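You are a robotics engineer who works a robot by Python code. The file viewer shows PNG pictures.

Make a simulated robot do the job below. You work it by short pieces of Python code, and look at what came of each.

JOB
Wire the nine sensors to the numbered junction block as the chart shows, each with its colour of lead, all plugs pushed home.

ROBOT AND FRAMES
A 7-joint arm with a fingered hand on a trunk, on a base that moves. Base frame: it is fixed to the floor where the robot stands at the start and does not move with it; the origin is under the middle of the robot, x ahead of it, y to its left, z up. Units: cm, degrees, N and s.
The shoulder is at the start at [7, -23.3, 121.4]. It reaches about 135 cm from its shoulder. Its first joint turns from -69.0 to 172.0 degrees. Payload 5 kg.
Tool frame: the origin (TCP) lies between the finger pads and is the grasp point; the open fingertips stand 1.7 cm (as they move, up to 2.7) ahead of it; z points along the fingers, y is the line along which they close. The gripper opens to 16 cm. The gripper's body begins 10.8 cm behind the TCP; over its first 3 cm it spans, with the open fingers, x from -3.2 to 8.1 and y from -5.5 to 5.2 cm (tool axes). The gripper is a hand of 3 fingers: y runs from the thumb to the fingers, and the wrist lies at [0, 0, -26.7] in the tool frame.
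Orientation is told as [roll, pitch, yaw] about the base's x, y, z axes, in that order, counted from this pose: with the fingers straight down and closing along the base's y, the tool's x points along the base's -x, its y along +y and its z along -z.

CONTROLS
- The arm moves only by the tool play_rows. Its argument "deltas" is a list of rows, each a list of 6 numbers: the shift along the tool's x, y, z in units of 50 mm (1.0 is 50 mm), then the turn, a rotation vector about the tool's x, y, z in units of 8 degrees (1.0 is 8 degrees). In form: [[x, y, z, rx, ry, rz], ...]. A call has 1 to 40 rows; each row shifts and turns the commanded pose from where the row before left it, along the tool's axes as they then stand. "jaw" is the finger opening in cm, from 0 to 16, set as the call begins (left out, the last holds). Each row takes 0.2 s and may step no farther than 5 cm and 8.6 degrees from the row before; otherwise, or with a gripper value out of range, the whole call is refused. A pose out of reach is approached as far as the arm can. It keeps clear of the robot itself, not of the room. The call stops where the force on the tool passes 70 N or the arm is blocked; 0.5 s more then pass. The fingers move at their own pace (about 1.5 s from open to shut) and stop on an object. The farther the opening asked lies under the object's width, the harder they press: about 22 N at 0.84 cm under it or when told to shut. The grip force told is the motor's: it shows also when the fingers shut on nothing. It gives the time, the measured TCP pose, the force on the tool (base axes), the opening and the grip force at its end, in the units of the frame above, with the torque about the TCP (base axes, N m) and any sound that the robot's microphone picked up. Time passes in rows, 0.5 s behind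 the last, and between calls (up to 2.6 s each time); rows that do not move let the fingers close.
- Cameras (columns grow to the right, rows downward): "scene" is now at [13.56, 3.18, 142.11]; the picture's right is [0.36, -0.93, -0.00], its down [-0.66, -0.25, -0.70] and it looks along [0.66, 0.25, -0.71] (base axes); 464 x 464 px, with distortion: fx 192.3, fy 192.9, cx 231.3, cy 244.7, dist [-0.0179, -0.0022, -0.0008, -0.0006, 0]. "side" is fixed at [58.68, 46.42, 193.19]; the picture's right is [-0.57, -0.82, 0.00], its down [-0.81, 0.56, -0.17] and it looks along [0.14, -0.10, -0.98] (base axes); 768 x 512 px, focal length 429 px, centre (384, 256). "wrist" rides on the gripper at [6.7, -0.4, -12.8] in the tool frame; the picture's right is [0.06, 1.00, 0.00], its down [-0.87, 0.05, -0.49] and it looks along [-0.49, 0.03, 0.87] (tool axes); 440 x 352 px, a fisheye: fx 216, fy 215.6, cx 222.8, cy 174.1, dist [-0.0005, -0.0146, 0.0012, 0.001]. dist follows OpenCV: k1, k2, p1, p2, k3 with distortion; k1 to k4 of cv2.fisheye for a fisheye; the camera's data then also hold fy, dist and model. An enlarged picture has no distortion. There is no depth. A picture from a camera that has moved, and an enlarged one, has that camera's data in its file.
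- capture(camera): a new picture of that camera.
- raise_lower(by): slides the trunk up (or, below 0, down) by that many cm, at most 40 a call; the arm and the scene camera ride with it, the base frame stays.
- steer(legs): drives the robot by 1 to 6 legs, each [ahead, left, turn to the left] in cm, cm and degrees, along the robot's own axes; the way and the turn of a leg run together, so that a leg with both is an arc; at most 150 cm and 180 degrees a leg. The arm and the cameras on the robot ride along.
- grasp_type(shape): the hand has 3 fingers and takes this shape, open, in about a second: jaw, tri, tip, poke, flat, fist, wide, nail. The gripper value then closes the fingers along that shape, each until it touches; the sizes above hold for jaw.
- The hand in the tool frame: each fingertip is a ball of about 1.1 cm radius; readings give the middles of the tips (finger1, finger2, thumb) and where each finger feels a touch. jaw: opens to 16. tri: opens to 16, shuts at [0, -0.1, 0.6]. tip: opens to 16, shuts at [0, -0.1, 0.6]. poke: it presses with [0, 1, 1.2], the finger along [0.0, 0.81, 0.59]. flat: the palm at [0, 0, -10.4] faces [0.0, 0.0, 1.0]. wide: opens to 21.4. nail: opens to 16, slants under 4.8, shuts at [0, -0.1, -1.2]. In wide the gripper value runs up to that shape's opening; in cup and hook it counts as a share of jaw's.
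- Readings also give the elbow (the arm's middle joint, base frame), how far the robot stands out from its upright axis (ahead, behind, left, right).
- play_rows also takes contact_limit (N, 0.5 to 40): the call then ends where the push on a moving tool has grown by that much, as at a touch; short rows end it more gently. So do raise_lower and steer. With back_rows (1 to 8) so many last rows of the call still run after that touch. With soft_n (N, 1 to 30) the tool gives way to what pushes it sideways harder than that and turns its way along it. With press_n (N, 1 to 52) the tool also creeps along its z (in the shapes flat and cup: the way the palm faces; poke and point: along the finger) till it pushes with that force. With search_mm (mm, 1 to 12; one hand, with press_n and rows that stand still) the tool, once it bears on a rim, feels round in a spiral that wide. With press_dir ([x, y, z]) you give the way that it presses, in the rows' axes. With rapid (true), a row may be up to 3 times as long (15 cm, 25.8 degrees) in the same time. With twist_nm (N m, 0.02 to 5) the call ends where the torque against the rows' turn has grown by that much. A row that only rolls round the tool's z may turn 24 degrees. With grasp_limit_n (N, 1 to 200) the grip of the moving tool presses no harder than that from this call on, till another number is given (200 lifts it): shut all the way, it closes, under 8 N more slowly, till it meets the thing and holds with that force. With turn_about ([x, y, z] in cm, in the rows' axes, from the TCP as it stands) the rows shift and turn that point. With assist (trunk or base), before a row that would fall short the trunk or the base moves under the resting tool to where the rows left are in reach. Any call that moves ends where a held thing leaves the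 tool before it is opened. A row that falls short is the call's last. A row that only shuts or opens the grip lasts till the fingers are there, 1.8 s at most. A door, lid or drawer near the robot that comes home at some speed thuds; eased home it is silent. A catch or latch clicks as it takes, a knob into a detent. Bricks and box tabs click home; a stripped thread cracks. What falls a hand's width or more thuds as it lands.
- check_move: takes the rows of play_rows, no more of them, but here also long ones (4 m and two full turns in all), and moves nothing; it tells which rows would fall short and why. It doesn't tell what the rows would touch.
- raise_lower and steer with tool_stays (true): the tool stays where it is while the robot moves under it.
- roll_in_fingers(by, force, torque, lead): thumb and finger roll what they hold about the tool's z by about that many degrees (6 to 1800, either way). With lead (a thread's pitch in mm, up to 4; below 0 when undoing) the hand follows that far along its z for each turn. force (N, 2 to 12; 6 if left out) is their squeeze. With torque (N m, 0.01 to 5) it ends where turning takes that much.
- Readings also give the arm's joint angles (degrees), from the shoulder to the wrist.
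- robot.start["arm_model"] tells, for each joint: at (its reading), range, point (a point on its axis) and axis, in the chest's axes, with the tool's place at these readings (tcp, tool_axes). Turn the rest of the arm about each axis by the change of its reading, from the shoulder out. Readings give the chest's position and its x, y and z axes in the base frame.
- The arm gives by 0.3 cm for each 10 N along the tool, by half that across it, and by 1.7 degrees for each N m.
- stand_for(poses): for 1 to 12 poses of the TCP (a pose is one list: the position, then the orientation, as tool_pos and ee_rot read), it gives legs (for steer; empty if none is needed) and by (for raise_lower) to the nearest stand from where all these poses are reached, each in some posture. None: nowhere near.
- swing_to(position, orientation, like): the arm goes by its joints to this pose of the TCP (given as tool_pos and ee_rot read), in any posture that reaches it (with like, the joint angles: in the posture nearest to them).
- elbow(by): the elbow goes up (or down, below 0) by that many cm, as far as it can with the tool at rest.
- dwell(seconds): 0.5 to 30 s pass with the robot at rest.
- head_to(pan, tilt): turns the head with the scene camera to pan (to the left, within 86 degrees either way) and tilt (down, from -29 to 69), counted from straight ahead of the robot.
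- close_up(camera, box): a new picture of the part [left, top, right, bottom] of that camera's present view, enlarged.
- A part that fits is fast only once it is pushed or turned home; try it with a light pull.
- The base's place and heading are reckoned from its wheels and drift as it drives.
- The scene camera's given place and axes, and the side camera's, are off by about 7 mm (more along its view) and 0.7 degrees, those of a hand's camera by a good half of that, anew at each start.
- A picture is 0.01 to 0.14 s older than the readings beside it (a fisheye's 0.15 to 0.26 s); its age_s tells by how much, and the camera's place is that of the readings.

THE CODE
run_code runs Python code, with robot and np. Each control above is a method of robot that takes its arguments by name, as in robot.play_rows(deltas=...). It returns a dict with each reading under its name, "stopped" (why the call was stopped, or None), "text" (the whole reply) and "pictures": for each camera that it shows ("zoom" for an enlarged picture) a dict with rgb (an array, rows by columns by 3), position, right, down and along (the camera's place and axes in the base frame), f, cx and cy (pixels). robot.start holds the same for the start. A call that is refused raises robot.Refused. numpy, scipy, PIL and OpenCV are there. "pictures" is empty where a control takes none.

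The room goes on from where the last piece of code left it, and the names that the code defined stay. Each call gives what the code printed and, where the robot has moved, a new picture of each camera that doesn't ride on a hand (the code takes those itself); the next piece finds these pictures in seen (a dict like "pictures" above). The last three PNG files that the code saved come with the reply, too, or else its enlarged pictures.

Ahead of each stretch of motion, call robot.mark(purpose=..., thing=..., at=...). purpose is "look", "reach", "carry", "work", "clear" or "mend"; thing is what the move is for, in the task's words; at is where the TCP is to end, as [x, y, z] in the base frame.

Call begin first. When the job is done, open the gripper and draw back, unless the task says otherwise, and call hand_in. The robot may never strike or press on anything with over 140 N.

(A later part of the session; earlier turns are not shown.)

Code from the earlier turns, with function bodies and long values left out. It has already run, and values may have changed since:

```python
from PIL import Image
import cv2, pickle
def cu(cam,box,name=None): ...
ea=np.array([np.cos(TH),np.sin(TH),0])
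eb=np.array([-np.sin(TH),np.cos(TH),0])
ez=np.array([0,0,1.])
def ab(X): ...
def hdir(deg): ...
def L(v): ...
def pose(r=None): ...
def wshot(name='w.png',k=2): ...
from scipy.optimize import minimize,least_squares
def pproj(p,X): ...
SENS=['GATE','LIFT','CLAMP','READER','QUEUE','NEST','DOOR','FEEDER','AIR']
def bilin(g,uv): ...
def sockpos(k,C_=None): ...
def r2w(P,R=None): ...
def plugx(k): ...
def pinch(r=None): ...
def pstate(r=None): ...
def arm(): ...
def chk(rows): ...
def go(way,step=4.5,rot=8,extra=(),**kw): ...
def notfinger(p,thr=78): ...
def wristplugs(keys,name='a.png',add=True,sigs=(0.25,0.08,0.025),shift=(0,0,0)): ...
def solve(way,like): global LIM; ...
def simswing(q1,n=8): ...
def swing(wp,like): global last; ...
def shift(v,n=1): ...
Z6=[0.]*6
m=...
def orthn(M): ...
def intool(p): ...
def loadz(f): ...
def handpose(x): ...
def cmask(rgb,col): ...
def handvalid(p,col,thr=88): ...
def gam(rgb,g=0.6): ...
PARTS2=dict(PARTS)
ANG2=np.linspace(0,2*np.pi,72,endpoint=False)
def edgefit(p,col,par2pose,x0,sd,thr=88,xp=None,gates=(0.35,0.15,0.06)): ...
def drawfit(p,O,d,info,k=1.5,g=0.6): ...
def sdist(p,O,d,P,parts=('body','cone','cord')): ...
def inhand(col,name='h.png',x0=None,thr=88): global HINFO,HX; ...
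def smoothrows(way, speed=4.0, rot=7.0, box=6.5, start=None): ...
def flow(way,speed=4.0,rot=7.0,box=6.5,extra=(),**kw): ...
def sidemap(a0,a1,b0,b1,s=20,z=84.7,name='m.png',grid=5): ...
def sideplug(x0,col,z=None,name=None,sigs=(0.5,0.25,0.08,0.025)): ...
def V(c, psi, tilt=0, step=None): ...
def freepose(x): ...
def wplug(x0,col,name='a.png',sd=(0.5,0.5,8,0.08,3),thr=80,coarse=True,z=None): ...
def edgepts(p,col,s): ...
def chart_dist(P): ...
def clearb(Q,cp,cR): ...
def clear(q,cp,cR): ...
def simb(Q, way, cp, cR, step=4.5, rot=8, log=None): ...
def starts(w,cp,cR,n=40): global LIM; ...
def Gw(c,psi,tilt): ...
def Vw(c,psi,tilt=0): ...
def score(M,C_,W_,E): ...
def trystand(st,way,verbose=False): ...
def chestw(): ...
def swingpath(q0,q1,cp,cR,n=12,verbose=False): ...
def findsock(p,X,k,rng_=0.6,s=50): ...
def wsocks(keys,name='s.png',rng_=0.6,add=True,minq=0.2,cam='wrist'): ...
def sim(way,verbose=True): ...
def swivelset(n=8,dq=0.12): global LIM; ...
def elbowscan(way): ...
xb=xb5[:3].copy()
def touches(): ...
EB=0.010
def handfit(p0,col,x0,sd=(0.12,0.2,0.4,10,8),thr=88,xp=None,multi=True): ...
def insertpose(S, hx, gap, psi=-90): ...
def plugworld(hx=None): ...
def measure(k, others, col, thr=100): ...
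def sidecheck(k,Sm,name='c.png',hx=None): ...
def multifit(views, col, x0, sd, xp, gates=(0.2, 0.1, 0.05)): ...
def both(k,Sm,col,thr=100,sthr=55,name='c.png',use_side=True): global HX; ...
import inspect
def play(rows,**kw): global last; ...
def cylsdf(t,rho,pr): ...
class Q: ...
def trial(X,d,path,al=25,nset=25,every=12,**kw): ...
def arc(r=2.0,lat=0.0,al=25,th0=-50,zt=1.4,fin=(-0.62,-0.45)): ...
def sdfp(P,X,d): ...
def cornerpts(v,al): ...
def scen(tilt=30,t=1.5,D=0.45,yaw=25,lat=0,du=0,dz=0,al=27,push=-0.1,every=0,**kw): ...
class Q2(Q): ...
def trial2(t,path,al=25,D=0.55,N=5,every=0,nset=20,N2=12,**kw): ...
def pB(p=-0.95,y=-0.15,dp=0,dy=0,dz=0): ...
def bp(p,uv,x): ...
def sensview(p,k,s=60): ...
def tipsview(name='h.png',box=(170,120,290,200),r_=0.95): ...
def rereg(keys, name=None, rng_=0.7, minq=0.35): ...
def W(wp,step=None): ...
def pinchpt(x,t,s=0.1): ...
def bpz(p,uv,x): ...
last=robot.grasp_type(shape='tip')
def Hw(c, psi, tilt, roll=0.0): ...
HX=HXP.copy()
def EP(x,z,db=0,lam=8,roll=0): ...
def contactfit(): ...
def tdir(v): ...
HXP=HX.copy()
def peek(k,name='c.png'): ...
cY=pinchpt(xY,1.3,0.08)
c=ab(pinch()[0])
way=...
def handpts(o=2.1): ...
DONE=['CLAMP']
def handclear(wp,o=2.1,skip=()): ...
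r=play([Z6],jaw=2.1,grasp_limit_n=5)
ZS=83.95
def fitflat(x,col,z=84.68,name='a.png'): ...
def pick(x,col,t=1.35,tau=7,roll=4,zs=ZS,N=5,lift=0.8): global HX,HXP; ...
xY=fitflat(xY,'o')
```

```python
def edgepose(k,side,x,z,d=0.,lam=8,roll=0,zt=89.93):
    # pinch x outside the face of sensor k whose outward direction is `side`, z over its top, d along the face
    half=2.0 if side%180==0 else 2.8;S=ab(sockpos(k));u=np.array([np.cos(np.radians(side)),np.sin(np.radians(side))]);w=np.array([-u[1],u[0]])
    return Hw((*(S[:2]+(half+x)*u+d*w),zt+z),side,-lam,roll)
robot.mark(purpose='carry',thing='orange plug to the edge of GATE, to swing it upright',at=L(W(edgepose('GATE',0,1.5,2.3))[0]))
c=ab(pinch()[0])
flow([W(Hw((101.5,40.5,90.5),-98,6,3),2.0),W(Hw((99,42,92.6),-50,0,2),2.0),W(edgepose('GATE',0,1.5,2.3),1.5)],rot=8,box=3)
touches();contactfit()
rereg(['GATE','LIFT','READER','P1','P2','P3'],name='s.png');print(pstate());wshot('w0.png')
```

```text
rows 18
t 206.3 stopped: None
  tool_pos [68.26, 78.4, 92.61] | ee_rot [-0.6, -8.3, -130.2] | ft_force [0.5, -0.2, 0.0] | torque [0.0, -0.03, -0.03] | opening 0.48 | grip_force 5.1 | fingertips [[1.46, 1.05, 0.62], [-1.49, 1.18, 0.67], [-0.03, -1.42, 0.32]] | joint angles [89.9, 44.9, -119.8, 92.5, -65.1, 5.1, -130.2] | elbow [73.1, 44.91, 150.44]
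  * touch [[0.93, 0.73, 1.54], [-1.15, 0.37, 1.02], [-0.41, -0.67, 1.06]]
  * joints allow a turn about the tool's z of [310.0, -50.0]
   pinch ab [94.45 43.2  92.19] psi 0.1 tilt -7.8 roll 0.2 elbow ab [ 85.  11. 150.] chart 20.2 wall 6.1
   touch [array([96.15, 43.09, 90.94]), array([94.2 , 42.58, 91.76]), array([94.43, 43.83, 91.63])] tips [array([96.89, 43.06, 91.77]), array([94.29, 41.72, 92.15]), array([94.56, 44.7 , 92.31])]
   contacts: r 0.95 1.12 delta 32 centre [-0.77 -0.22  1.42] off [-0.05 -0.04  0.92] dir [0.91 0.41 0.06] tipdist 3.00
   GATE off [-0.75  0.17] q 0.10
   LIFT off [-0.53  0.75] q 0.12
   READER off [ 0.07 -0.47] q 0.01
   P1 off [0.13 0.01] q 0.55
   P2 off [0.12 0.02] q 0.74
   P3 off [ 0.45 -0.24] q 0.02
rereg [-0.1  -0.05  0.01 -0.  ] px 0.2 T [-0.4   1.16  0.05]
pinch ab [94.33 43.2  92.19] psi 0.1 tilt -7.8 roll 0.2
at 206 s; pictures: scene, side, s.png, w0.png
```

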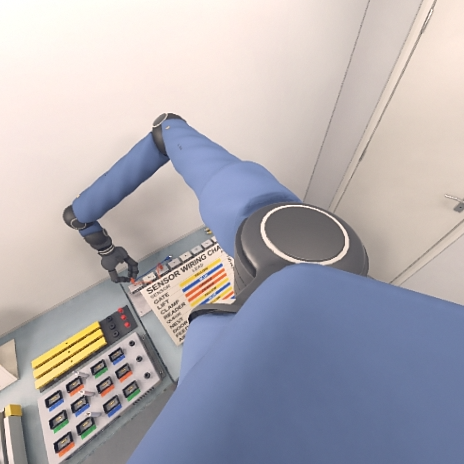

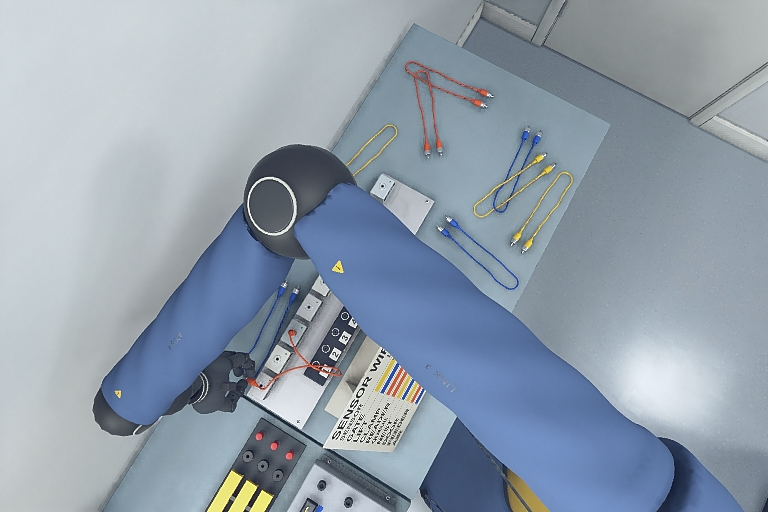

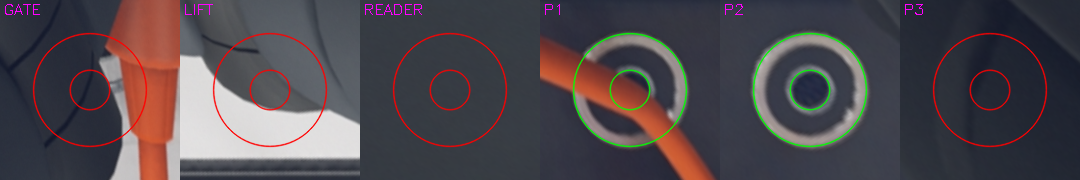

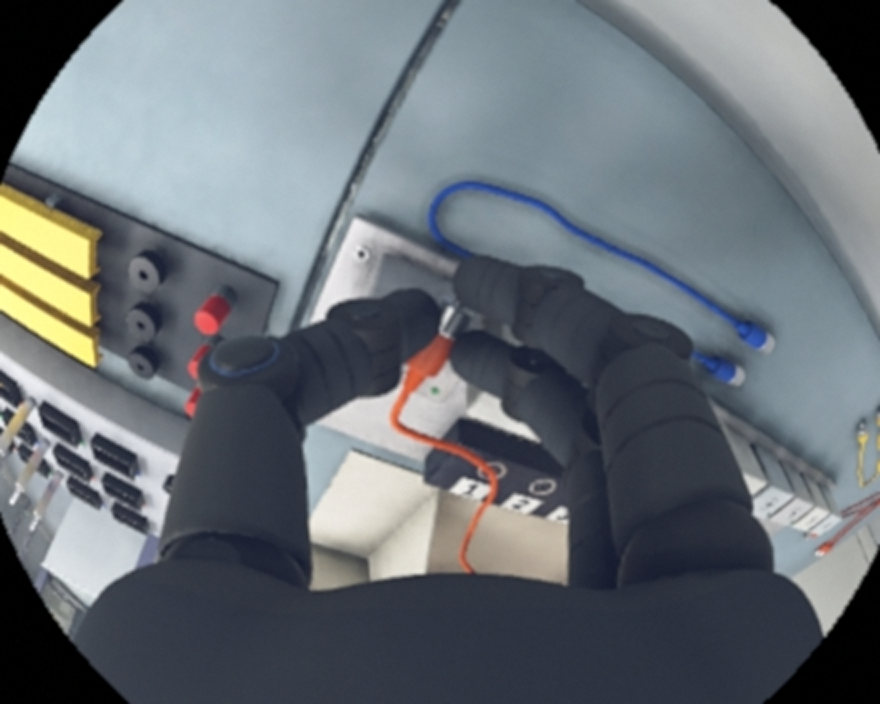

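```python
def brush(k,side,col,d=0.,lam=8,zt=89.9):
    E=lambda x,z,st:W(edgepose(k,side,x,z,d,lam,0,zt),st)
    go([E(1.45,1.5,0.8),E(1.42,0.9,0.35),E(1.38,0.2,0.3),E(1.33,-0.35,0.3)],contact_limit=9,grasp_limit_n=3);contactfit();cu('wrist',[188,128,264,204],'a.png')
def flatpress(side,col,lam=8):
    global HXP,HX
    r=play(shift(-0.5*hdir(side),4),jaw=0.45,contact_limit=5);print('pressed',r['stopped'],r['opening'],r['ft_force'],pstate());contactfit()
    r=play([Z6],jaw=0,grasp_limit_n=5);print('shut',r['opening'],r['grip_force'],r['fingertips'],r['ft_force']);contactfit()
    HXP=np.array([-0.4,0.2,2.0,90.-lam,3.]);inhand(col,'h.png',x0=HXP,thr=80)
robot.mark(purpose='work',thing='swing the orange plug upright on the edge of GATE',at=L(W(edgepose('GATE',0,1.1,-0.35))[0]))
brush('GATE',0,'o');touches()
```

```text
t 208.6 stopped: None
  tool_pos [68.3, 78.59, 89.94] | ee_rot [-0.6, -8.4, -130.4] | ft_force [3.0, 1.3, 0.6] | torque [0.02, -0.03, -0.02] | opening 0.46 | grip_force 2.8 | fingertips [[1.51, 1.0, 0.62], [-1.46, 0.99, 0.66], [-0.03, -1.42, 0.32]] | joint angles [87.7, 43.9, -119.9, 90.5, -63.5, 4.5, -130.9] | elbow [72.67, 46.04, 148.61]
  * touch [None, [-1.38, 0.3, 0.6], [-0.81, -0.89, 0.46]]
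  * joints allow a turn about the tool's z of [310.0, -50.0]
   pinch ab [94.45 43.36 89.52] psi -0.1 tilt -7.9 roll 0.2 elbow ab [ 85.  12. 149.] chart 20.6 wall 6.1
   contacts: r 0.70 0.95 delta 24 centre [-1.35 -0.45  0.55] off [-0.65  0.04  0.06] dir [ 0.13 -0.07  0.99] tipdist 2.82
   touch [None, array([94.02, 42.72, 89.54]), array([94.06, 44.05, 89.61])] tips [array([96.91, 43.28, 89.1 ]), array([94.23, 42.06, 89.49]), array([94.56, 44.86, 89.64])]
at 209 s; pictures: scene, side, a.png
```

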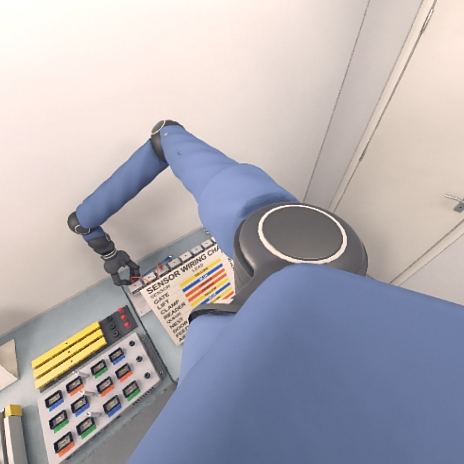

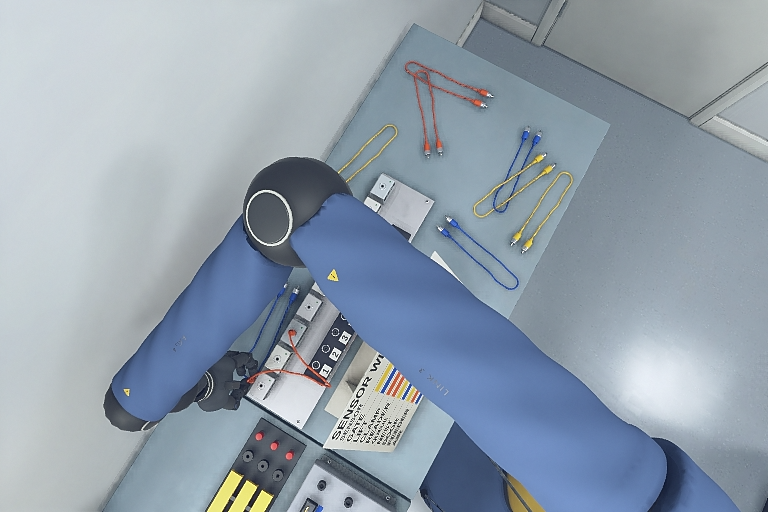

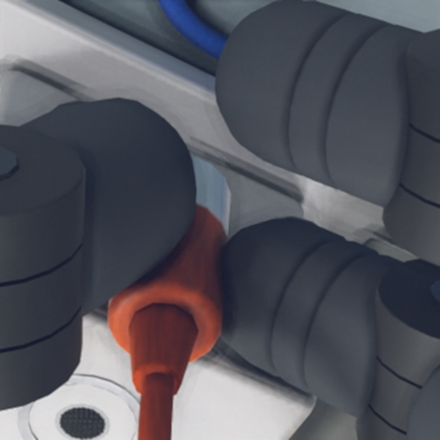

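```python
r=play(shift(-0.45*ea,4),grasp_limit_n=1.5,contact_limit=8);print('pressed',r['stopped'],r['opening'],r['grip_force'],r['ft_force'],r['fingertips'],pstate());contactfit();touches()
HXP=np.array([-0.4,0.2,2.0,82.,3.]);inhand('o','h.png',x0=HXP,thr=80)
```

```text
pressed None 0.53 2.1 [4.0, 2.0, -0.9] [[1.54, 1.12, 0.62], [-1.47, 1.31, 0.72], [-0.01, -1.47, 0.53]] pinch ab [94.15 43.23 89.53] psi -0.1 tilt -7.8 roll 0.2
   contacts: r 0.83 0.64 delta 33 centre [-1.24 -0.69  0.52] off [-0.71 -0.35 -0.09] dir [-0.11 -0.07  0.99] tipdist 3.15
   touch [None, array([93.86, 42.44, 89.46]), array([93.73, 44.39, 89.59])] tips [array([96.68, 43.05, 89.1 ]), array([94.04, 41.63, 89.44]), array([94.22, 44.77, 89.44])]
in hand [-0.36  0.11  1.97 81.79  1.8 ] n 176 rms 0.010 sd [0.05 0.02 0.07 0.73 0.39] tip [-0.71 -0.02  3.43]
at 210 s; pictures: scene, side, h.png
```

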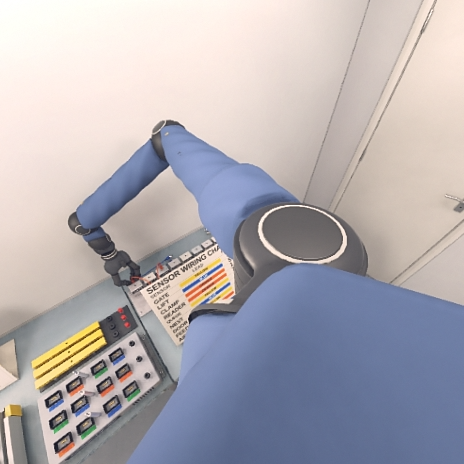

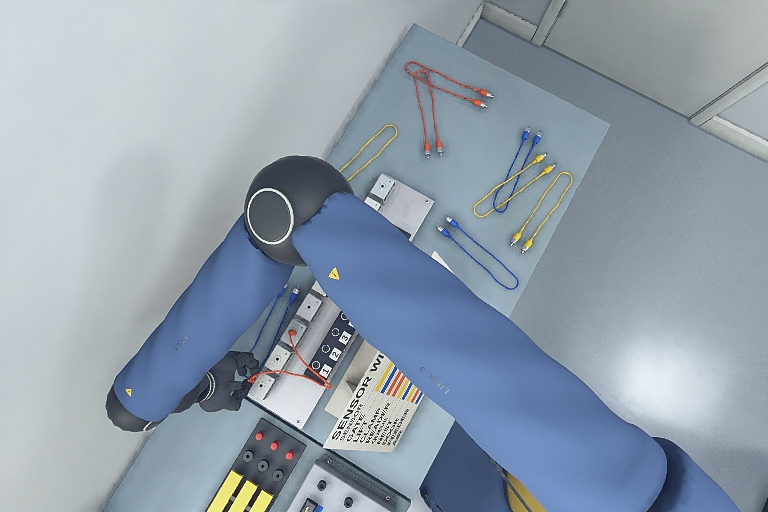

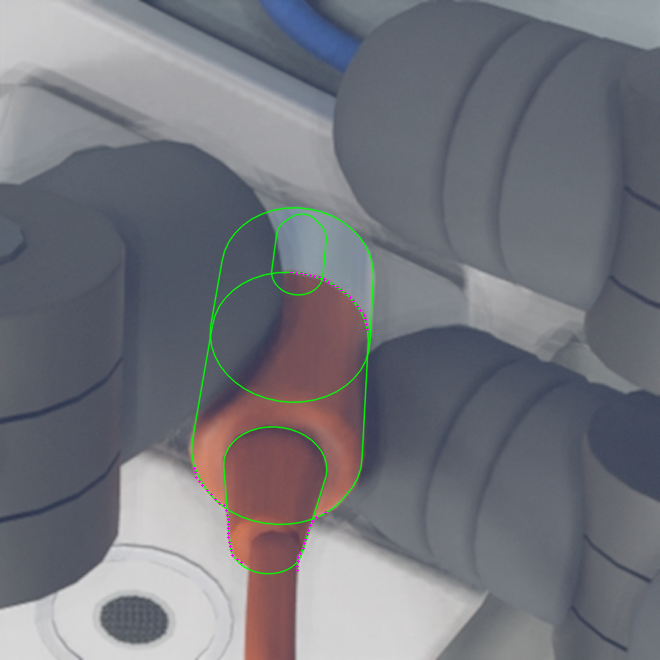

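```python
HXP=HX.copy();HX=HX+[-0.07,0.08,0.03,-1.5,0]
S=sockpos('P1')-0.07*ez;P,R=r2w(*pose());c=ab(pinch()[0]);PSI=-80
way=[(P+0.35*ea+0.5*ez,R),(P+0.4*ea+4.6*ez,R),Hw((88,45,96),-45,-8),Hw((83.6,38,94.5),PSI,-9),insertpose(S,HX,1.2,psi=PSI)]
print(sim(way+[insertpose(S,HX,-0.9,psi=PSI)]));print(handclear(insertpose(S,HX,-1.0,psi=PSI),0.5))
robot.mark(purpose='carry',thing='orange plug to port 1',at=L(W(insertpose(S,HX,-0.9,psi=PSI))[0]))
flow([W(w,s) for w,s in zip(way,(0.6,1.8,2.2,2.2,1.5))],rot=7,box=2.5,grasp_limit_n=5)
contactfit();wshot('w0.png');sidemap(66,106,10,60,16,90,'s0.png')
```

```text
[95. 43. 90.] [  88.   44. -120.   90.  -64.    5. -131.] m 20 chart 20.8 wall 5.9
    [95. 43. 95.] [  91.   45. -119.   93.  -66.    6. -130.] m 18 chart 20.2 wall 6.0
    [89. 45. 96.] [  88.   52. -112.  104.  -65.    1.  -81.] m 17 chart 13.4 wall 6.8
    [84. 37. 95.] [  83.   64. -110.  115.  -60.   -7.  -50.] m 20 chart 7.9 wall 12.9
    [83. 32. 92.] [  81.   69. -112.  115.  -55.  -10.  -56.] m 26 chart 7.1 wall 18.1
    [83. 32. 90.] [  79.   68. -112.  114.  -53.  -11.  -57.] m 30 chart 7.2 wall 18.6
(17.472502843552633, 7.129976552398524, 5.892406294404992, 0.0034559412778984704)
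sens 2.1 block 0.4 wall 21.4 table 3.8 plug 4.0 CLAMP
rows 22
t 214.6 stopped: None
  tool_pos [62.4, 63.29, 91.66] | ee_rot [-3.2, -9.7, 150.3] | ft_force [0.2, -0.2, -0.8] | torque [0.01, 0.0, 0.01] | opening 0.53 | grip_force 4.9 | fingertips [[1.42, 0.84, 0.57], [-1.47, 1.31, 0.72], [-0.02, -1.42, 0.3]] | joint angles [80.2, 69.1, -111.6, 115.0, -54.8, -9.7, -56.6] | elbow [72.41, 21.2, 146.7]
  * touch [None, [-1.33, 0.48, 0.6], [-0.58, -0.86, 0.52]]
  * joints allow a turn about the tool's z of [230.0, -110.0]
   pinch ab [83.05 32.94 91.27] psi -79.8 tilt -10.2 roll -1.6 elbow ab [ 75. -10. 147.] chart 6.8 wall 19.0
   contacts: r 0.85 0.82 delta 18 centre [-1.14 -0.3   0.61] off [-0.46 -0.05  0.1 ] dir [ 0.29 -0.09  0.95] tipdist 3.12
at 215 s; pictures: scene, side, w0.png, s0.png
```

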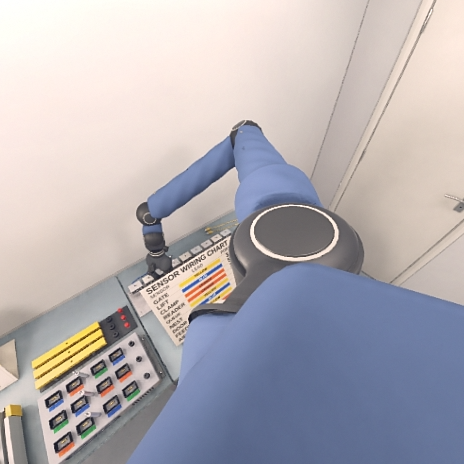

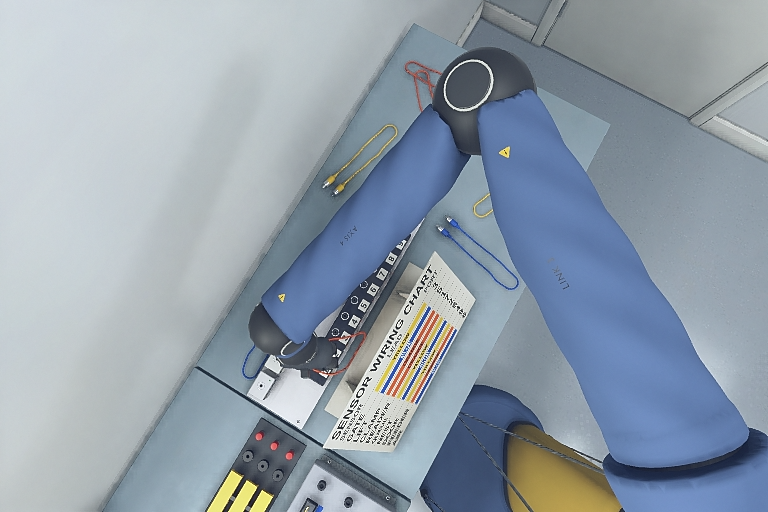

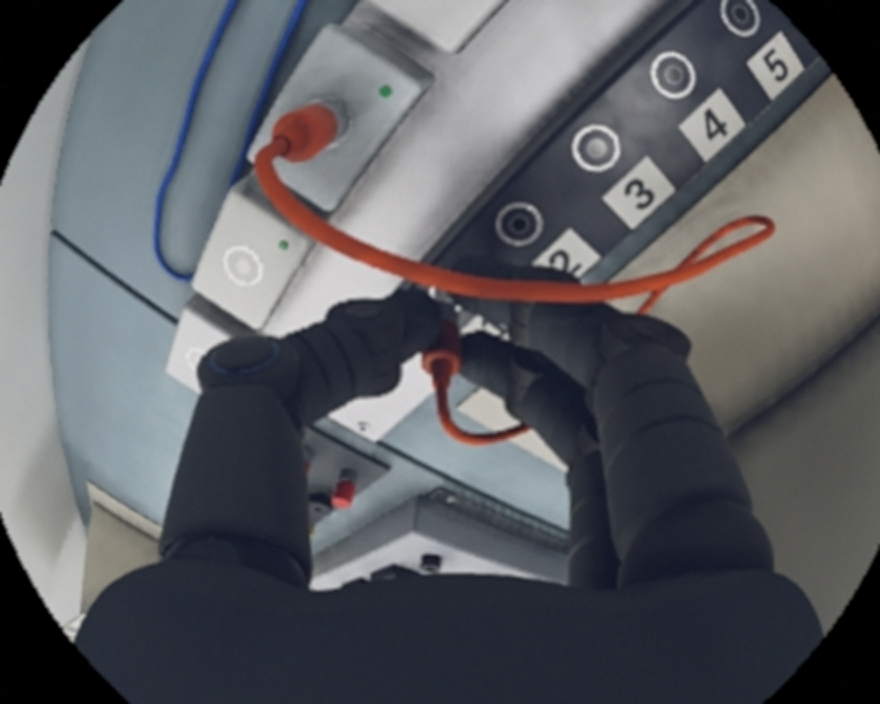

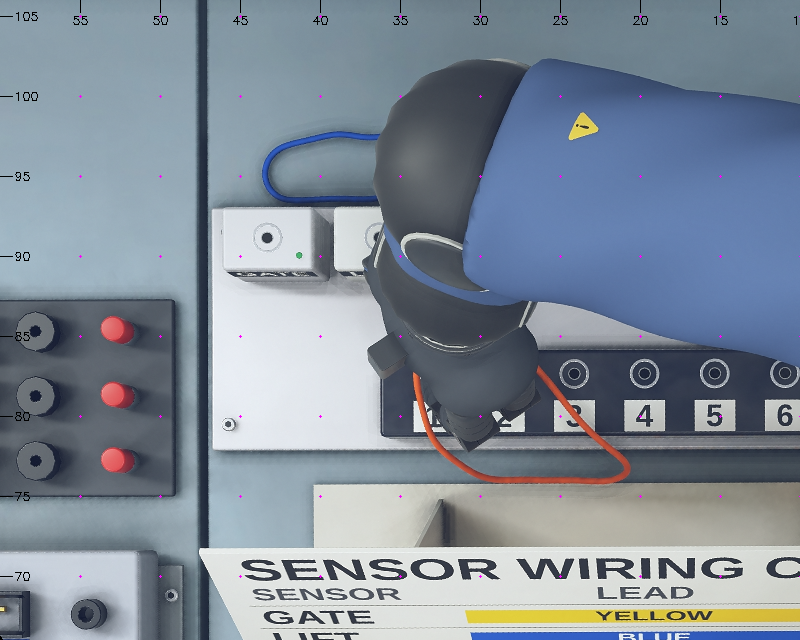

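```python
HXP=HX.copy()
Sm=measure('P1',['P2','P3','P4','LIFT','P5'],'o',thr=80)
HXP=np.array([-0.43,0.19,2.0,80.3,1.8]);HX=HXP.copy()
both('P1',Sm,'o',thr=80,use_side=False)
```

```text
P1 off [-0.21  0.09] q 0.11
   P2 off [-0.21  0.13] q 0.64
   P3 off [-0.22  0.16] q 0.78
   P4 off [-0.21  0.19] q 0.78
   LIFT off [ 0.09 -0.23] q 0.15
in hand [-0.33  0.09  1.85 81.09 -3.24] n 182 rms 0.007 sd [0.05 0.02 0.06 0.65 0.47] tip [-0.56 -0.24  3.29]
socket shift [-0.16  0.06 -0.11] rot [0.03 0.01 0.04] sd [0.02 0.01 0.04] px 0.3
tip - socket [0.43 0.02 1.25] lean of plug (deg, a/b) [-4.49 -2.06]
wrist only [-0.43  0.15  1.99 81.21 -3.13] tip [-0.65 -0.23  3.44]
both       [-0.43  0.15  1.99 81.21 -3.13] tip [-0.65 -0.23  3.44] sd [0.05 0.03 0.06 0.7  0.52] [173]
tip - socket [0.36 0.12 1.11] lean [-4.36 -2.16]
at 215 s; pictures: s.png, h.png, c.png
```

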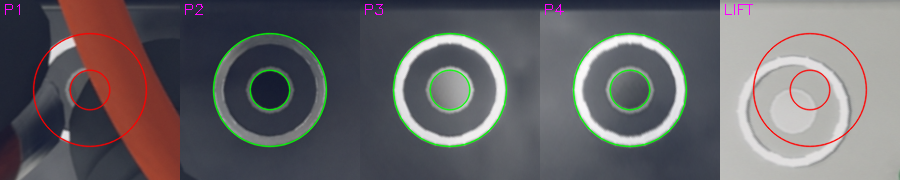

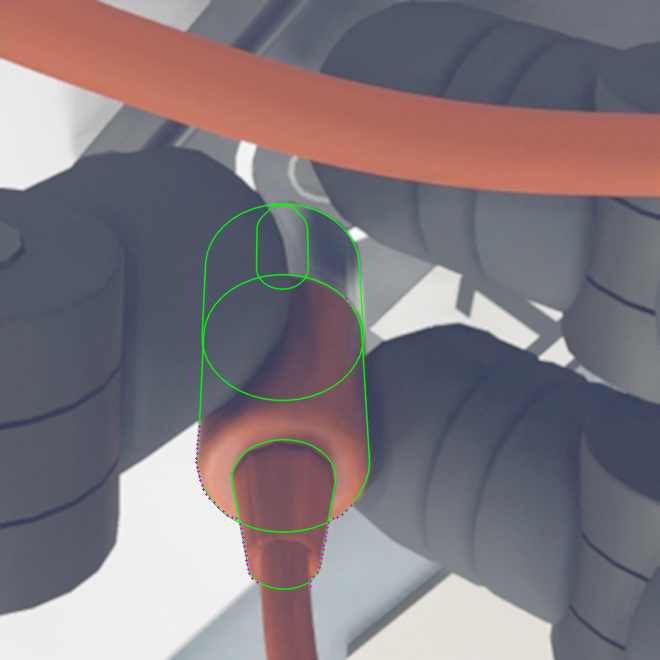

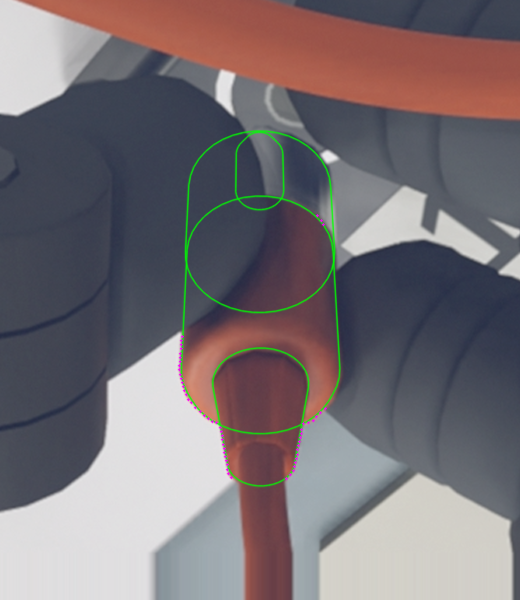

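```python
def fingerd(p,P):
    # distance (cm, in the picture) of pixels P from the drawn fingers; p is in the tool frame
    T=np.array(last['fingertips']);D=np.full(len(P),9.)
    for i in range(3):
        a,b,r1,r2=(T[i]+[0,0.17,0.05],T[i]+[0,-1.05,-1.75],1.17,1.25) if i==2 else (T[i],T[i]+[0,1.85,-1.5],1.0,1.1)
        for s in np.linspace(0,1,8):
            c=a*(1-s)+b*s;k=p['f']/((c-p['position'])@p['along']);D=np.minimum(D,np.linalg.norm(P-pproj(p,c),axis=1)/k-(r1*(1-s)+r2*s))
    return D
def hfit(col,x0=None,name='h.png',sd=(0.12,0.15,0.3,8,8),gates=(0.25,0.12,0.06,0.04),xp=None):
    global HX
    p=intool(cu('wrist',[188,128,264,204]));x=np.array(HX if x0 is None else x0,float);xp=x.copy() if xp is None else np.array(xp,float);sd=np.array(sd,float);O,d=handpose(x)
    s=p['f']/((O+2*d-p['position'])@p['along']);P,outc,N=edgepts(p,col,s);eq=fingerd(p,P)>0.04
    for g in gates:
        O,d=handpose(x);Dp=sdist(p,O,d,P);D=Dp[:2].min(0)/s;use=(np.abs(D)<g)|(~eq&(D<g));use&=(np.linalg.norm(P-pproj(p,O+4.25*d),axis=1)>0.3*s)&(Dp[2]>Dp[:2].min(0))
        def res(y):
            O,d=handpose(y);D=sdist(p,O,d,P[use],('body','cone')).min(0)/s-EB;return np.r_[np.where(eq[use],D,np.maximum(D-0.02,0))/0.03,(y-xp)/sd]
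        r_=least_squares(res,x,loss='soft_l1',f_scale=1.0,x_scale=sd);x=r_.x
    HX=x;O,d=handpose(x);front=((P[use&eq]-pproj(p,O+2.0*d))@(pproj(p,O)-pproj(p,O+3*d))>0).sum()
    print('hfit',x,'tip',O-0.9*d,'n',int((use&eq).sum()),'front',int(front),'rms %.3f'%(np.sqrt((r_.fun[:-5][eq[use]]**2).mean())*0.03),'sd',np.sqrt(np.diag(np.linalg.pinv(r_.jac.T@r_.jac))))
    if name: Image.fromarray(drawfit(p,O,d,dict(P=P[use],eq=eq[use]),k=1.6,g=0.6)).save(name)
    return x
hfit('o',xp=HXP);tip,dw=plugworld();print(ab(tip-Sm),np.degrees(ab(dw)[:2]))
```

```text
hfit [-0.71  0.27  2.3  81.53 -4.3 ] tip [-0.89 -0.31  3.79] n 164 front 17 rms 0.016 sd [0.05 0.03 0.06 0.86 0.57]
[0.28 0.41 0.82] [-5.46 -2.68]
at 215 s; pictures: h.png
```

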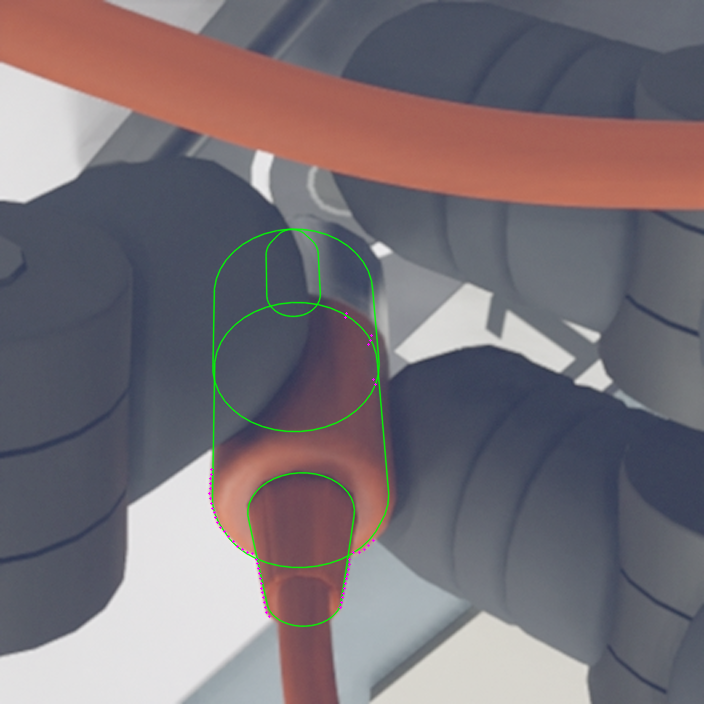

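```python
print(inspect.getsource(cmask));print(PARTS2)
def chroma(f,col):
    R_,G_,B_=f[...,0],f[...,1],f[...,2];S_=R_+G_+B_+25
    return {'o':(R_-B_),'y':((R_+G_)/2-B_),'b':(B_-R_)}[col]/S_
def outline(p,O,d,n=140,parts=('body','cone')):
    # points and outward normals on the picture outline of body and cone
    e1=np.cross(d,[0.3,0.5,0.81]);e1/=np.linalg.norm(e1);e2=np.cross(d,e1);U=np.cos(ANG2)[:,None]*e1+np.sin(ANG2)[:,None]*e2;Ps=[];Ns=[]
    s=p['f']/((O+2*d-p['position'])@p['along'])
    for k in parts:
        uv=pproj(p,np.vstack([O+d*t+r*U for t,r in PARTS2[k]]));h=uv[cv2.convexHull(uv.astype(np.float32),returnPoints=False)[:,0]];h=np.vstack([h,h[:1]]);u=np.r_[0,np.cumsum(np.linalg.norm(np.diff(h,axis=0),axis=1))]
        uu=np.arange(0,u[-1],0.035*s);f=lambda v:np.stack([np.interp(v%u[-1],u,h[:,0]),np.interp(v%u[-1],u,h[:,1])],1);Q=f(uu);Tn=f(uu+0.06*s)-f(uu-0.06*s);N=np.stack([Tn[:,1],-Tn[:,0]],1);N/=np.linalg.norm(N,axis=1)[:,None]
        if ((Q-Q.mean(0))*N).sum()<0:N=-N
        Ps.append(Q);Ns.append(N)
    P=np.vstack(Ps);N=np.vstack(Ns);Dp=sdist(p,O,d,P)/s;ok=(Dp[:2].min(0)>-0.01)&(Dp[2]>0.1)&(np.linalg.norm(P-pproj(p,O+4.25*d),axis=1)>0.32*s)
    return P[ok],N[ok],s
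def seek(p,f,K,P,N,s,g):
    ts=np.arange(-g*s-4,g*s+4.01,0.5);V_=bilin(K[...,None],P[:,None]+ts[None,:,None]*N[:,None])[...,0];gr=V_[:,:-10]-V_[:,10:];j=(gr*np.exp(-0.5*(ts[5:-5]/(1.2*g*s))**2)).argmax(1);t0=ts[5:-5][j];con=gr[np.arange(len(P)),j];outk=V_[np.arange(len(P)),j+10]
    P=P+t0[:,None]*N;t2=np.arange(-4.5,4.51,0.25);V2=bilin(f,P[:,None]+t2[None,:,None]*N[:,None]);inn=V2[:,:4].mean(1);out=V2[:,-4:].mean(1);dv=out-inn
    a=((V2-inn[:,None])*dv[:,None]).sum(2)/((dv**2).sum(1)[:,None]+1e-6);t=np.clip(t2[0]+0.25*(np.clip(1-a,0,1).sum(1)-0.5),-2.5,2.5)
    return P+t[:,None]*N,con,outk
def hfit(col,x0=None,name='h.png',sd=(0.12,0.15,0.3,8,8),gates=(0.3,0.18,0.1,0.06,0.05),xp=None,p=None,minc=0.05):
    global HX
    p=p or intool(cu('wrist',[188,128,264,204]));x=np.array(HX if x0 is None else x0,float);xp=x.copy() if xp is None else np.array(xp,float);sd=np.array(sd,float)
    f=cv2.GaussianBlur(p['rgb'].astype(np.float32),(0,0),0.7);K=cv2.GaussianBlur(chroma(f,col),(0,0),1.0)
    for g in gates:
        O,d=handpose(x);P0,N,s=outline(p,O,d);P,con,outk=seek(p,f,K,P0,N,s,g);use=(con>minc)&(fingerd(p,P)>0.03)&(fingerd(p,P0)>0.0)&(np.linalg.norm(P-P0,axis=1)<(g+0.02)*s)
        def res(y):
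            O,d=handpose(y);return np.r_[(sdist(p,O,d,P[use],('body','cone')).min(0)/s-EB)/0.03,(y-xp)/sd]
        r_=least_squares(res,x,loss='cauchy' if g<0.15 else 'soft_l1',f_scale=1.0,x_scale=sd);x=r_.x
    HX=x;O,d=handpose(x);front=((P[use]-pproj(p,O+2.0*d))@(pproj(p,O)-pproj(p,O+3*d))>0).sum()
    print('hfit',x,'tip',O-0.9*d,'n',int(use.sum()),'front',int(front),'rms %.3f'%(np.sqrt((r_.fun[:-5]**2).mean())*0.03),'sd',np.sqrt(np.diag(np.linalg.pinv(r_.jac.T@r_.jac))))
    if name: Image.fromarray(drawfit(p,O,d,dict(P=P[use],eq=use[use]),k=1.8,g=0.55)).save(name)
    return x
hfit('o',x0=HXP);tip,dw=plugworld();print(ab(tip-Sm),np.degrees(ab(dw)[:2]))
```

```text
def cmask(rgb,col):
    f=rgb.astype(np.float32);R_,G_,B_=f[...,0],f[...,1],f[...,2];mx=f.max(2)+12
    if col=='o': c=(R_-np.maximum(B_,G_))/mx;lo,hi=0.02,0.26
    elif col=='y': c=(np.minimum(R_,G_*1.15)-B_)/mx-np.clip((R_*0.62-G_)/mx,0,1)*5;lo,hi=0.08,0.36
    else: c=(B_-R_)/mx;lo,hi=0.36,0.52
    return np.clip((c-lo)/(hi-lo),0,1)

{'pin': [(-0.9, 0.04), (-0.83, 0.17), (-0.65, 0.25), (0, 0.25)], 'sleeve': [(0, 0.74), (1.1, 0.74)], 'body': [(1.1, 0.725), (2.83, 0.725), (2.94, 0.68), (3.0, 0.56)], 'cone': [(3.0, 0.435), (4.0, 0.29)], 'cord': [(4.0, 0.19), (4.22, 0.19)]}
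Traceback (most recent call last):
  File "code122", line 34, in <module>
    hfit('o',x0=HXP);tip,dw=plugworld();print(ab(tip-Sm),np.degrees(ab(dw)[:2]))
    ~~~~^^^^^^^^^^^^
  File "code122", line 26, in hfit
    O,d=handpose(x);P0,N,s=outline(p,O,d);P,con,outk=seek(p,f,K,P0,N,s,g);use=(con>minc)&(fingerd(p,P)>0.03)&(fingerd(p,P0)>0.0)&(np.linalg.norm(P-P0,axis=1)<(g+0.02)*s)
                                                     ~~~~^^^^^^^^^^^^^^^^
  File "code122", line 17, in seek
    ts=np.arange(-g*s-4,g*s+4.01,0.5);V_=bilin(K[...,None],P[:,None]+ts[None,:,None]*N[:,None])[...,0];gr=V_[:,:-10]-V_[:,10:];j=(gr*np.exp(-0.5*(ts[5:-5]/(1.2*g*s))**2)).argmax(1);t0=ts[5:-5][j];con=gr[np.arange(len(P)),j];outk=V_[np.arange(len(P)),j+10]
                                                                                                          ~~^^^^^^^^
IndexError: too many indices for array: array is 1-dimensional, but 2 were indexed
at 215 s; pictures: 545_zoom.png
```

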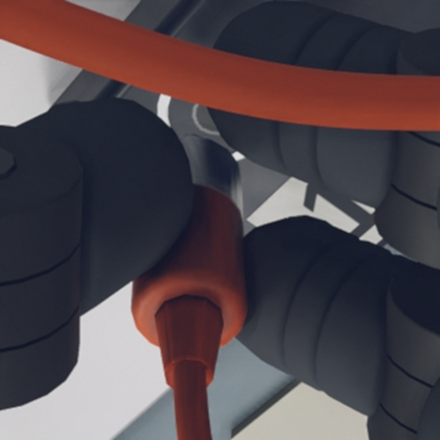

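```python
def seek(p,f,K,P,N,s,g):
    ts=np.arange(-g*s-4,g*s+4.01,0.5);V_=bilin(K,P[:,None]+ts[None,:,None]*N[:,None]);gr=V_[:,:-10]-V_[:,10:];j=(gr*np.exp(-0.5*(ts[5:-5]/(1.2*g*s))**2)).argmax(1);t0=ts[5:-5][j];con=gr[np.arange(len(P)),j];outk=V_[np.arange(len(P)),j+10]
    P=P+t0[:,None]*N;t2=np.arange(-4.5,4.51,0.25);V2=bilin(f,P[:,None]+t2[None,:,None]*N[:,None]);inn=V2[:,:4].mean(1);out=V2[:,-4:].mean(1);dv=out-inn
    a=((V2-inn[:,None])*dv[:,None]).sum(2)/((dv**2).sum(1)[:,None]+1e-6);t=np.clip(t2[0]+0.25*(np.clip(1-a,0,1).sum(1)-0.5),-2.5,2.5)
    return P+t[:,None]*N,con,outk
hfit('o',x0=HXP);tip,dw=plugworld();print(ab(tip-Sm),np.degrees(ab(dw)[:2]))
```

```text
hfit [-0.41  0.14  1.96 82.2  -2.65] tip [-0.69 -0.23  3.42] n 74 front 15 rms 0.012 sd [0.07 0.04 0.09 1.49 1.07]
[0.34 0.14 1.15] [-3.72 -3.06]
at 215 s; pictures: h.png
```

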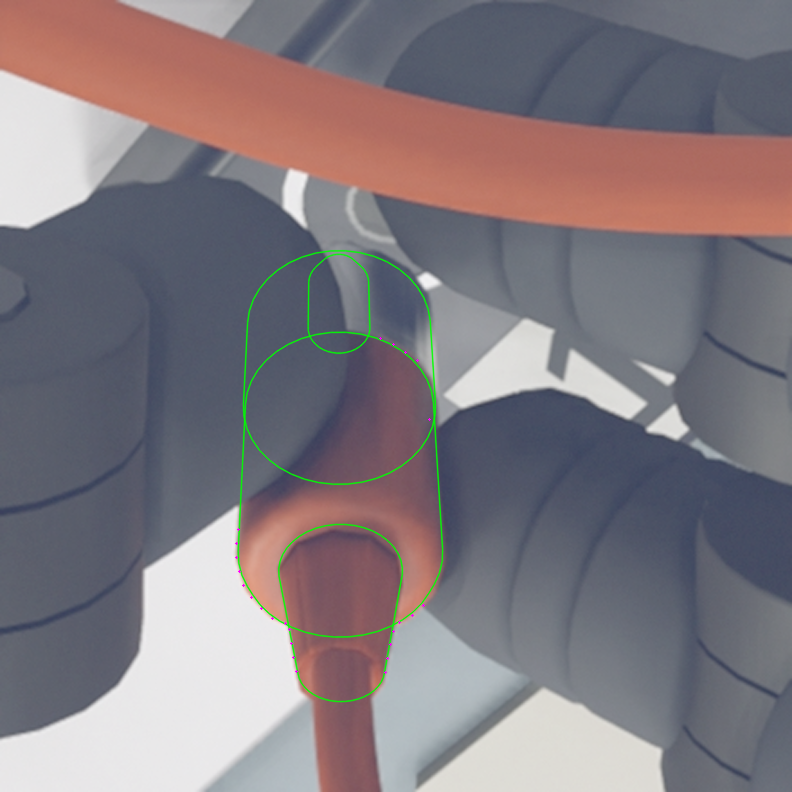

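```python
def enter(Sm,psi,lim=2.2):
    go([W(insertpose(Sm,HX,0.4,psi=psi),0.3),W(insertpose(Sm,HX,0.25,psi=psi),0.15),W(insertpose(Sm,HX,-0.9,psi=psi),0.14)],rot=2.5,contact_limit=lim)
    tip,dw=plugworld();print('tip-socket',ab(tip-Sm),'lean',np.degrees(ab(dw)[:2]));return ab(tip-Sm)
def push(side=np.zeros(3),travel=1.3,lim=19):
    P0=pose()[0].copy();r=play([Z6]+shift(side-travel*ez,8),jaw=0,grasp_limit_n=22,contact_limit=lim)
    print('push: heard',r.get('heard'),'stopped',r['stopped'] and r['stopped'][:30],'force',ab(np.array(r['ft_force'])),'down %.2f'%(P0[2]-pose()[0][2]),pstate(),'opening',r['opening']);return 'snap' in r['text']
def tug(F=3.5):
    P0=pose()[0].copy();r=play(shift((max(last['ft_force'][2],0)+F)/21*ez,2)+[Z6,Z6]);print('pull: force',ab(np.array(r['mean force'])),'up %.2f'%(pose()[0][2]-P0[2]),'heard',r.get('heard'));return r['mean force'][2]
robot.mark(purpose='work',thing='push the orange plug home in port 1',at=L(W(insertpose(Sm,HX,-0.9,psi=PSI))[0]))
e=enter(Sm,PSI)
hfit('o');tip,dw=plugworld();print(ab(tip-Sm),np.degrees(ab(dw)[:2]))
```

```text
t 217.0 stopped: stopped in row 9: the force on the tool changed by as much as was asked; the commanded pose now lies on the row's line, as far along as the tool got
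  tool_pos [62.36, 63.21, 90.4] | ee_rot [1.6, -9.2, 149.4] | ft_force [-0.3, -0.2, 2.4] | torque [-0.01, 0.01, 0.01] | opening 0.53 | grip_force 5.3 | fingertips [[1.42, 0.84, 0.57], [-1.54, 1.19, 0.67], [-0.01, -1.44, 0.45]] | joint angles [79.9, 66.0, -111.7, 111.9, -58.4, -6.9, -54.9] | elbow [72.84, 23.95, 146.68]
  * touch [None, [-1.29, 0.37, 0.64], [-0.71, -0.89, 0.49]]
  * joints allow a turn about the tool's z of [230.0, -120.0]
  * stopped in row 9 the force on the tool changed by as much as was asked; the commanded pose now lies on the row's line, as far along as the tool got
   pinch ab [82.96 32.87 89.99] psi -79.9 tilt -7.7 roll 2.5 elbow ab [ 76.  -8. 147.] chart 7.9 wall 17.3
tip-socket [ 0.07 -0.09 -0.15] lean [-0.13  0.06]
hfit [-0.48  0.06  1.95 85.47 -0.41] tip [-0.92 -0.29  3.41] n 71 front 17 rms 0.012 sd [0.08 0.04 0.12 1.65 1.17]
[-0.01  0.13 -0.11] [ 2.65 -2.76]
at 217 s; pictures: scene, side, h.png
```

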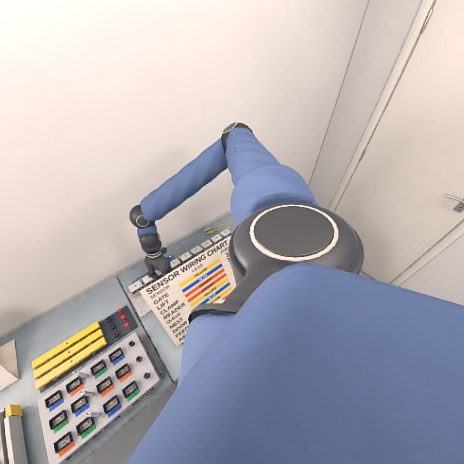

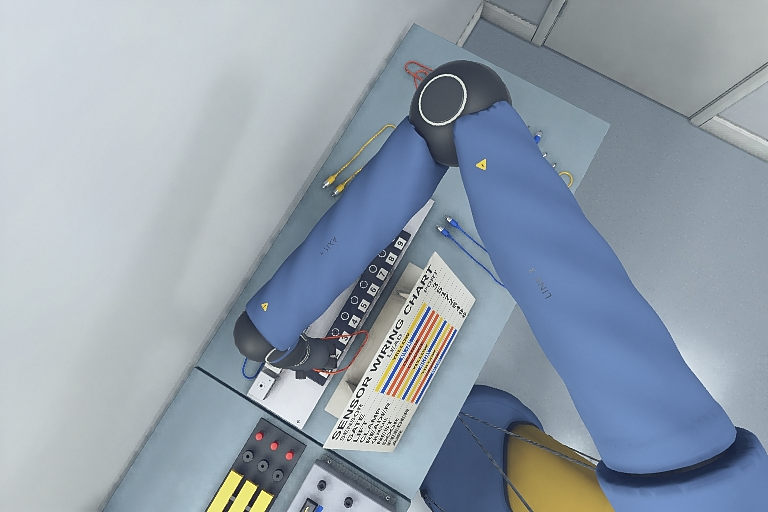

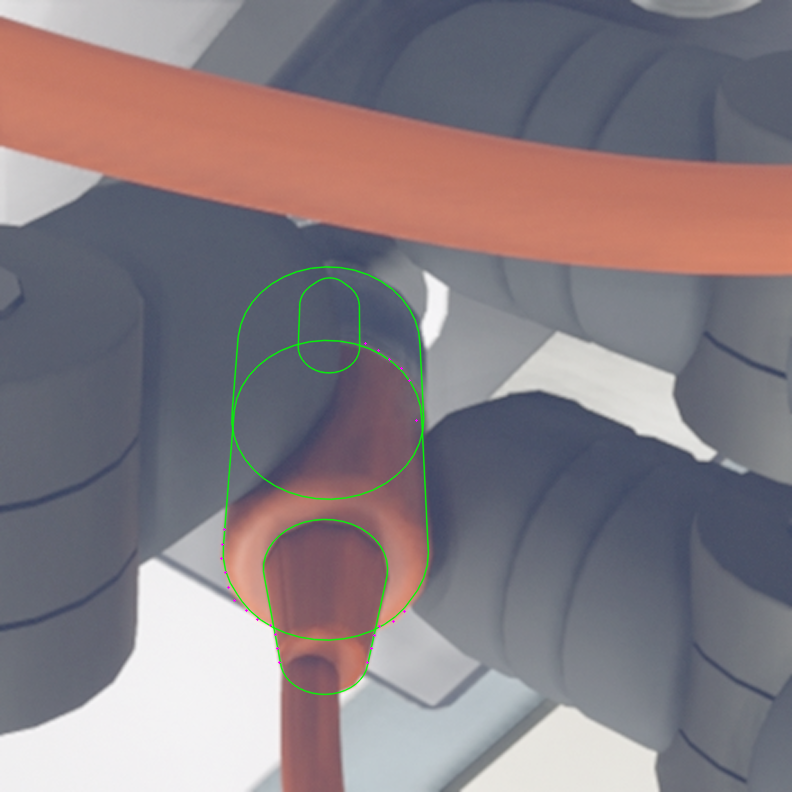

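```python
ok=push(-0.05*ea+0.14*eb,travel=1.5)
if ok: tug()
else: hfit('o')
cu('wrist',[188,128,264,204],'a.png')
```

```text
push: heard snap stopped None force [ 2.27 -2.71 16.7 ] down 0.83 pinch ab [82.86 33.12 89.16] psi -79.9 tilt -7.8 roll 2.6 opening 0.34
pull: force [ 0.34 -0.82 -7.11] up 0.20 heard None
at 220 s; pictures: scene, side, a.png
```

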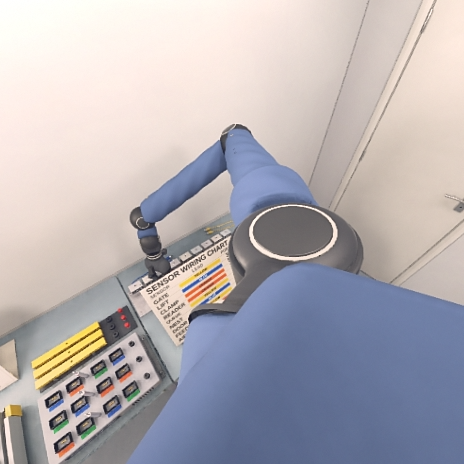

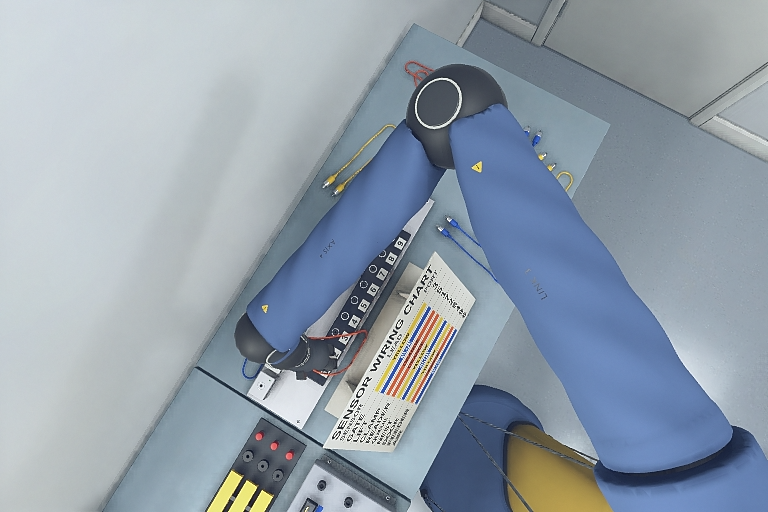

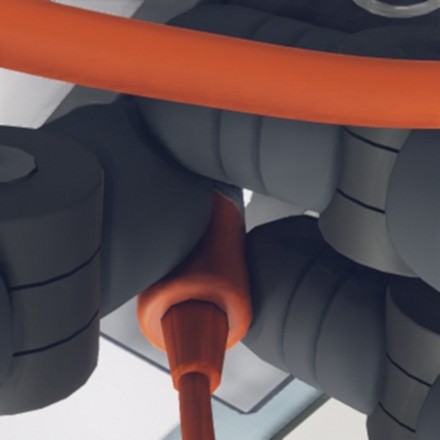

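```python
DONE.append('P1')
xb=plugx('bf1');print(xb,plugx('bf2'));cb=pinchpt(xb,1.35,0.25);c=ab(pinch()[0])
print(handclear(Hw((*cb,85.4),xb[2],7,3),1.4))
way=[Hw(c+[0,-0.8,2.5],PSI,-7,2),Hw(c+[0.5,-1,10],PSI,-4,2),Hw((99,24,99),xb[2],5,3),Hw((*cb,93),xb[2],7,3),Hw((*cb,88.6),xb[2],7,3)]
m=sim(way+[Hw((*cb,85.4),xb[2],7,3)]);print(m)
if m[0]>5 and m[1]>3 and m[2]>1.5:
    robot.mark(purpose='clear',thing='orange plug in port 1',at=L(W(way[1])[0]))
    r=play([Z6],jaw=1.6,grasp_limit_n=5)
    robot.mark(purpose='reach',thing='blue lead behind the sensors',at=L(W(Hw((*cb,85.4),xb[2],7,3))[0]))
    flow([W(w,s) for w,s in zip(way,(1.2,2.5,3.5,2.5,1.5))],box=3)
    rereg(['LIFT','READER','QUEUE','NEST','DOOR','P3','P4','P5','P6'],name='s.png')
    xb=fitflat(xb,'b');wshot('w0.png')
```

```text
Traceback (most recent call last):
  File "code126", line 2, in <module>
    xb=plugx('bf1');print(xb,plugx('bf2'));cb=pinchpt(xb,1.35,0.25);c=ab(pinch()[0])
  File "code32", line 10, in plugx
    c=xyz(*CAL['feat'][k],0)+2*hdir(PSI[k]);return np.r_[ab(c)[:2],PSI[k]]
                                    ~~~^^^
TypeError: 'int' object is not subscriptable
at 220 s; pictures: none, as the robot has not moved
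```

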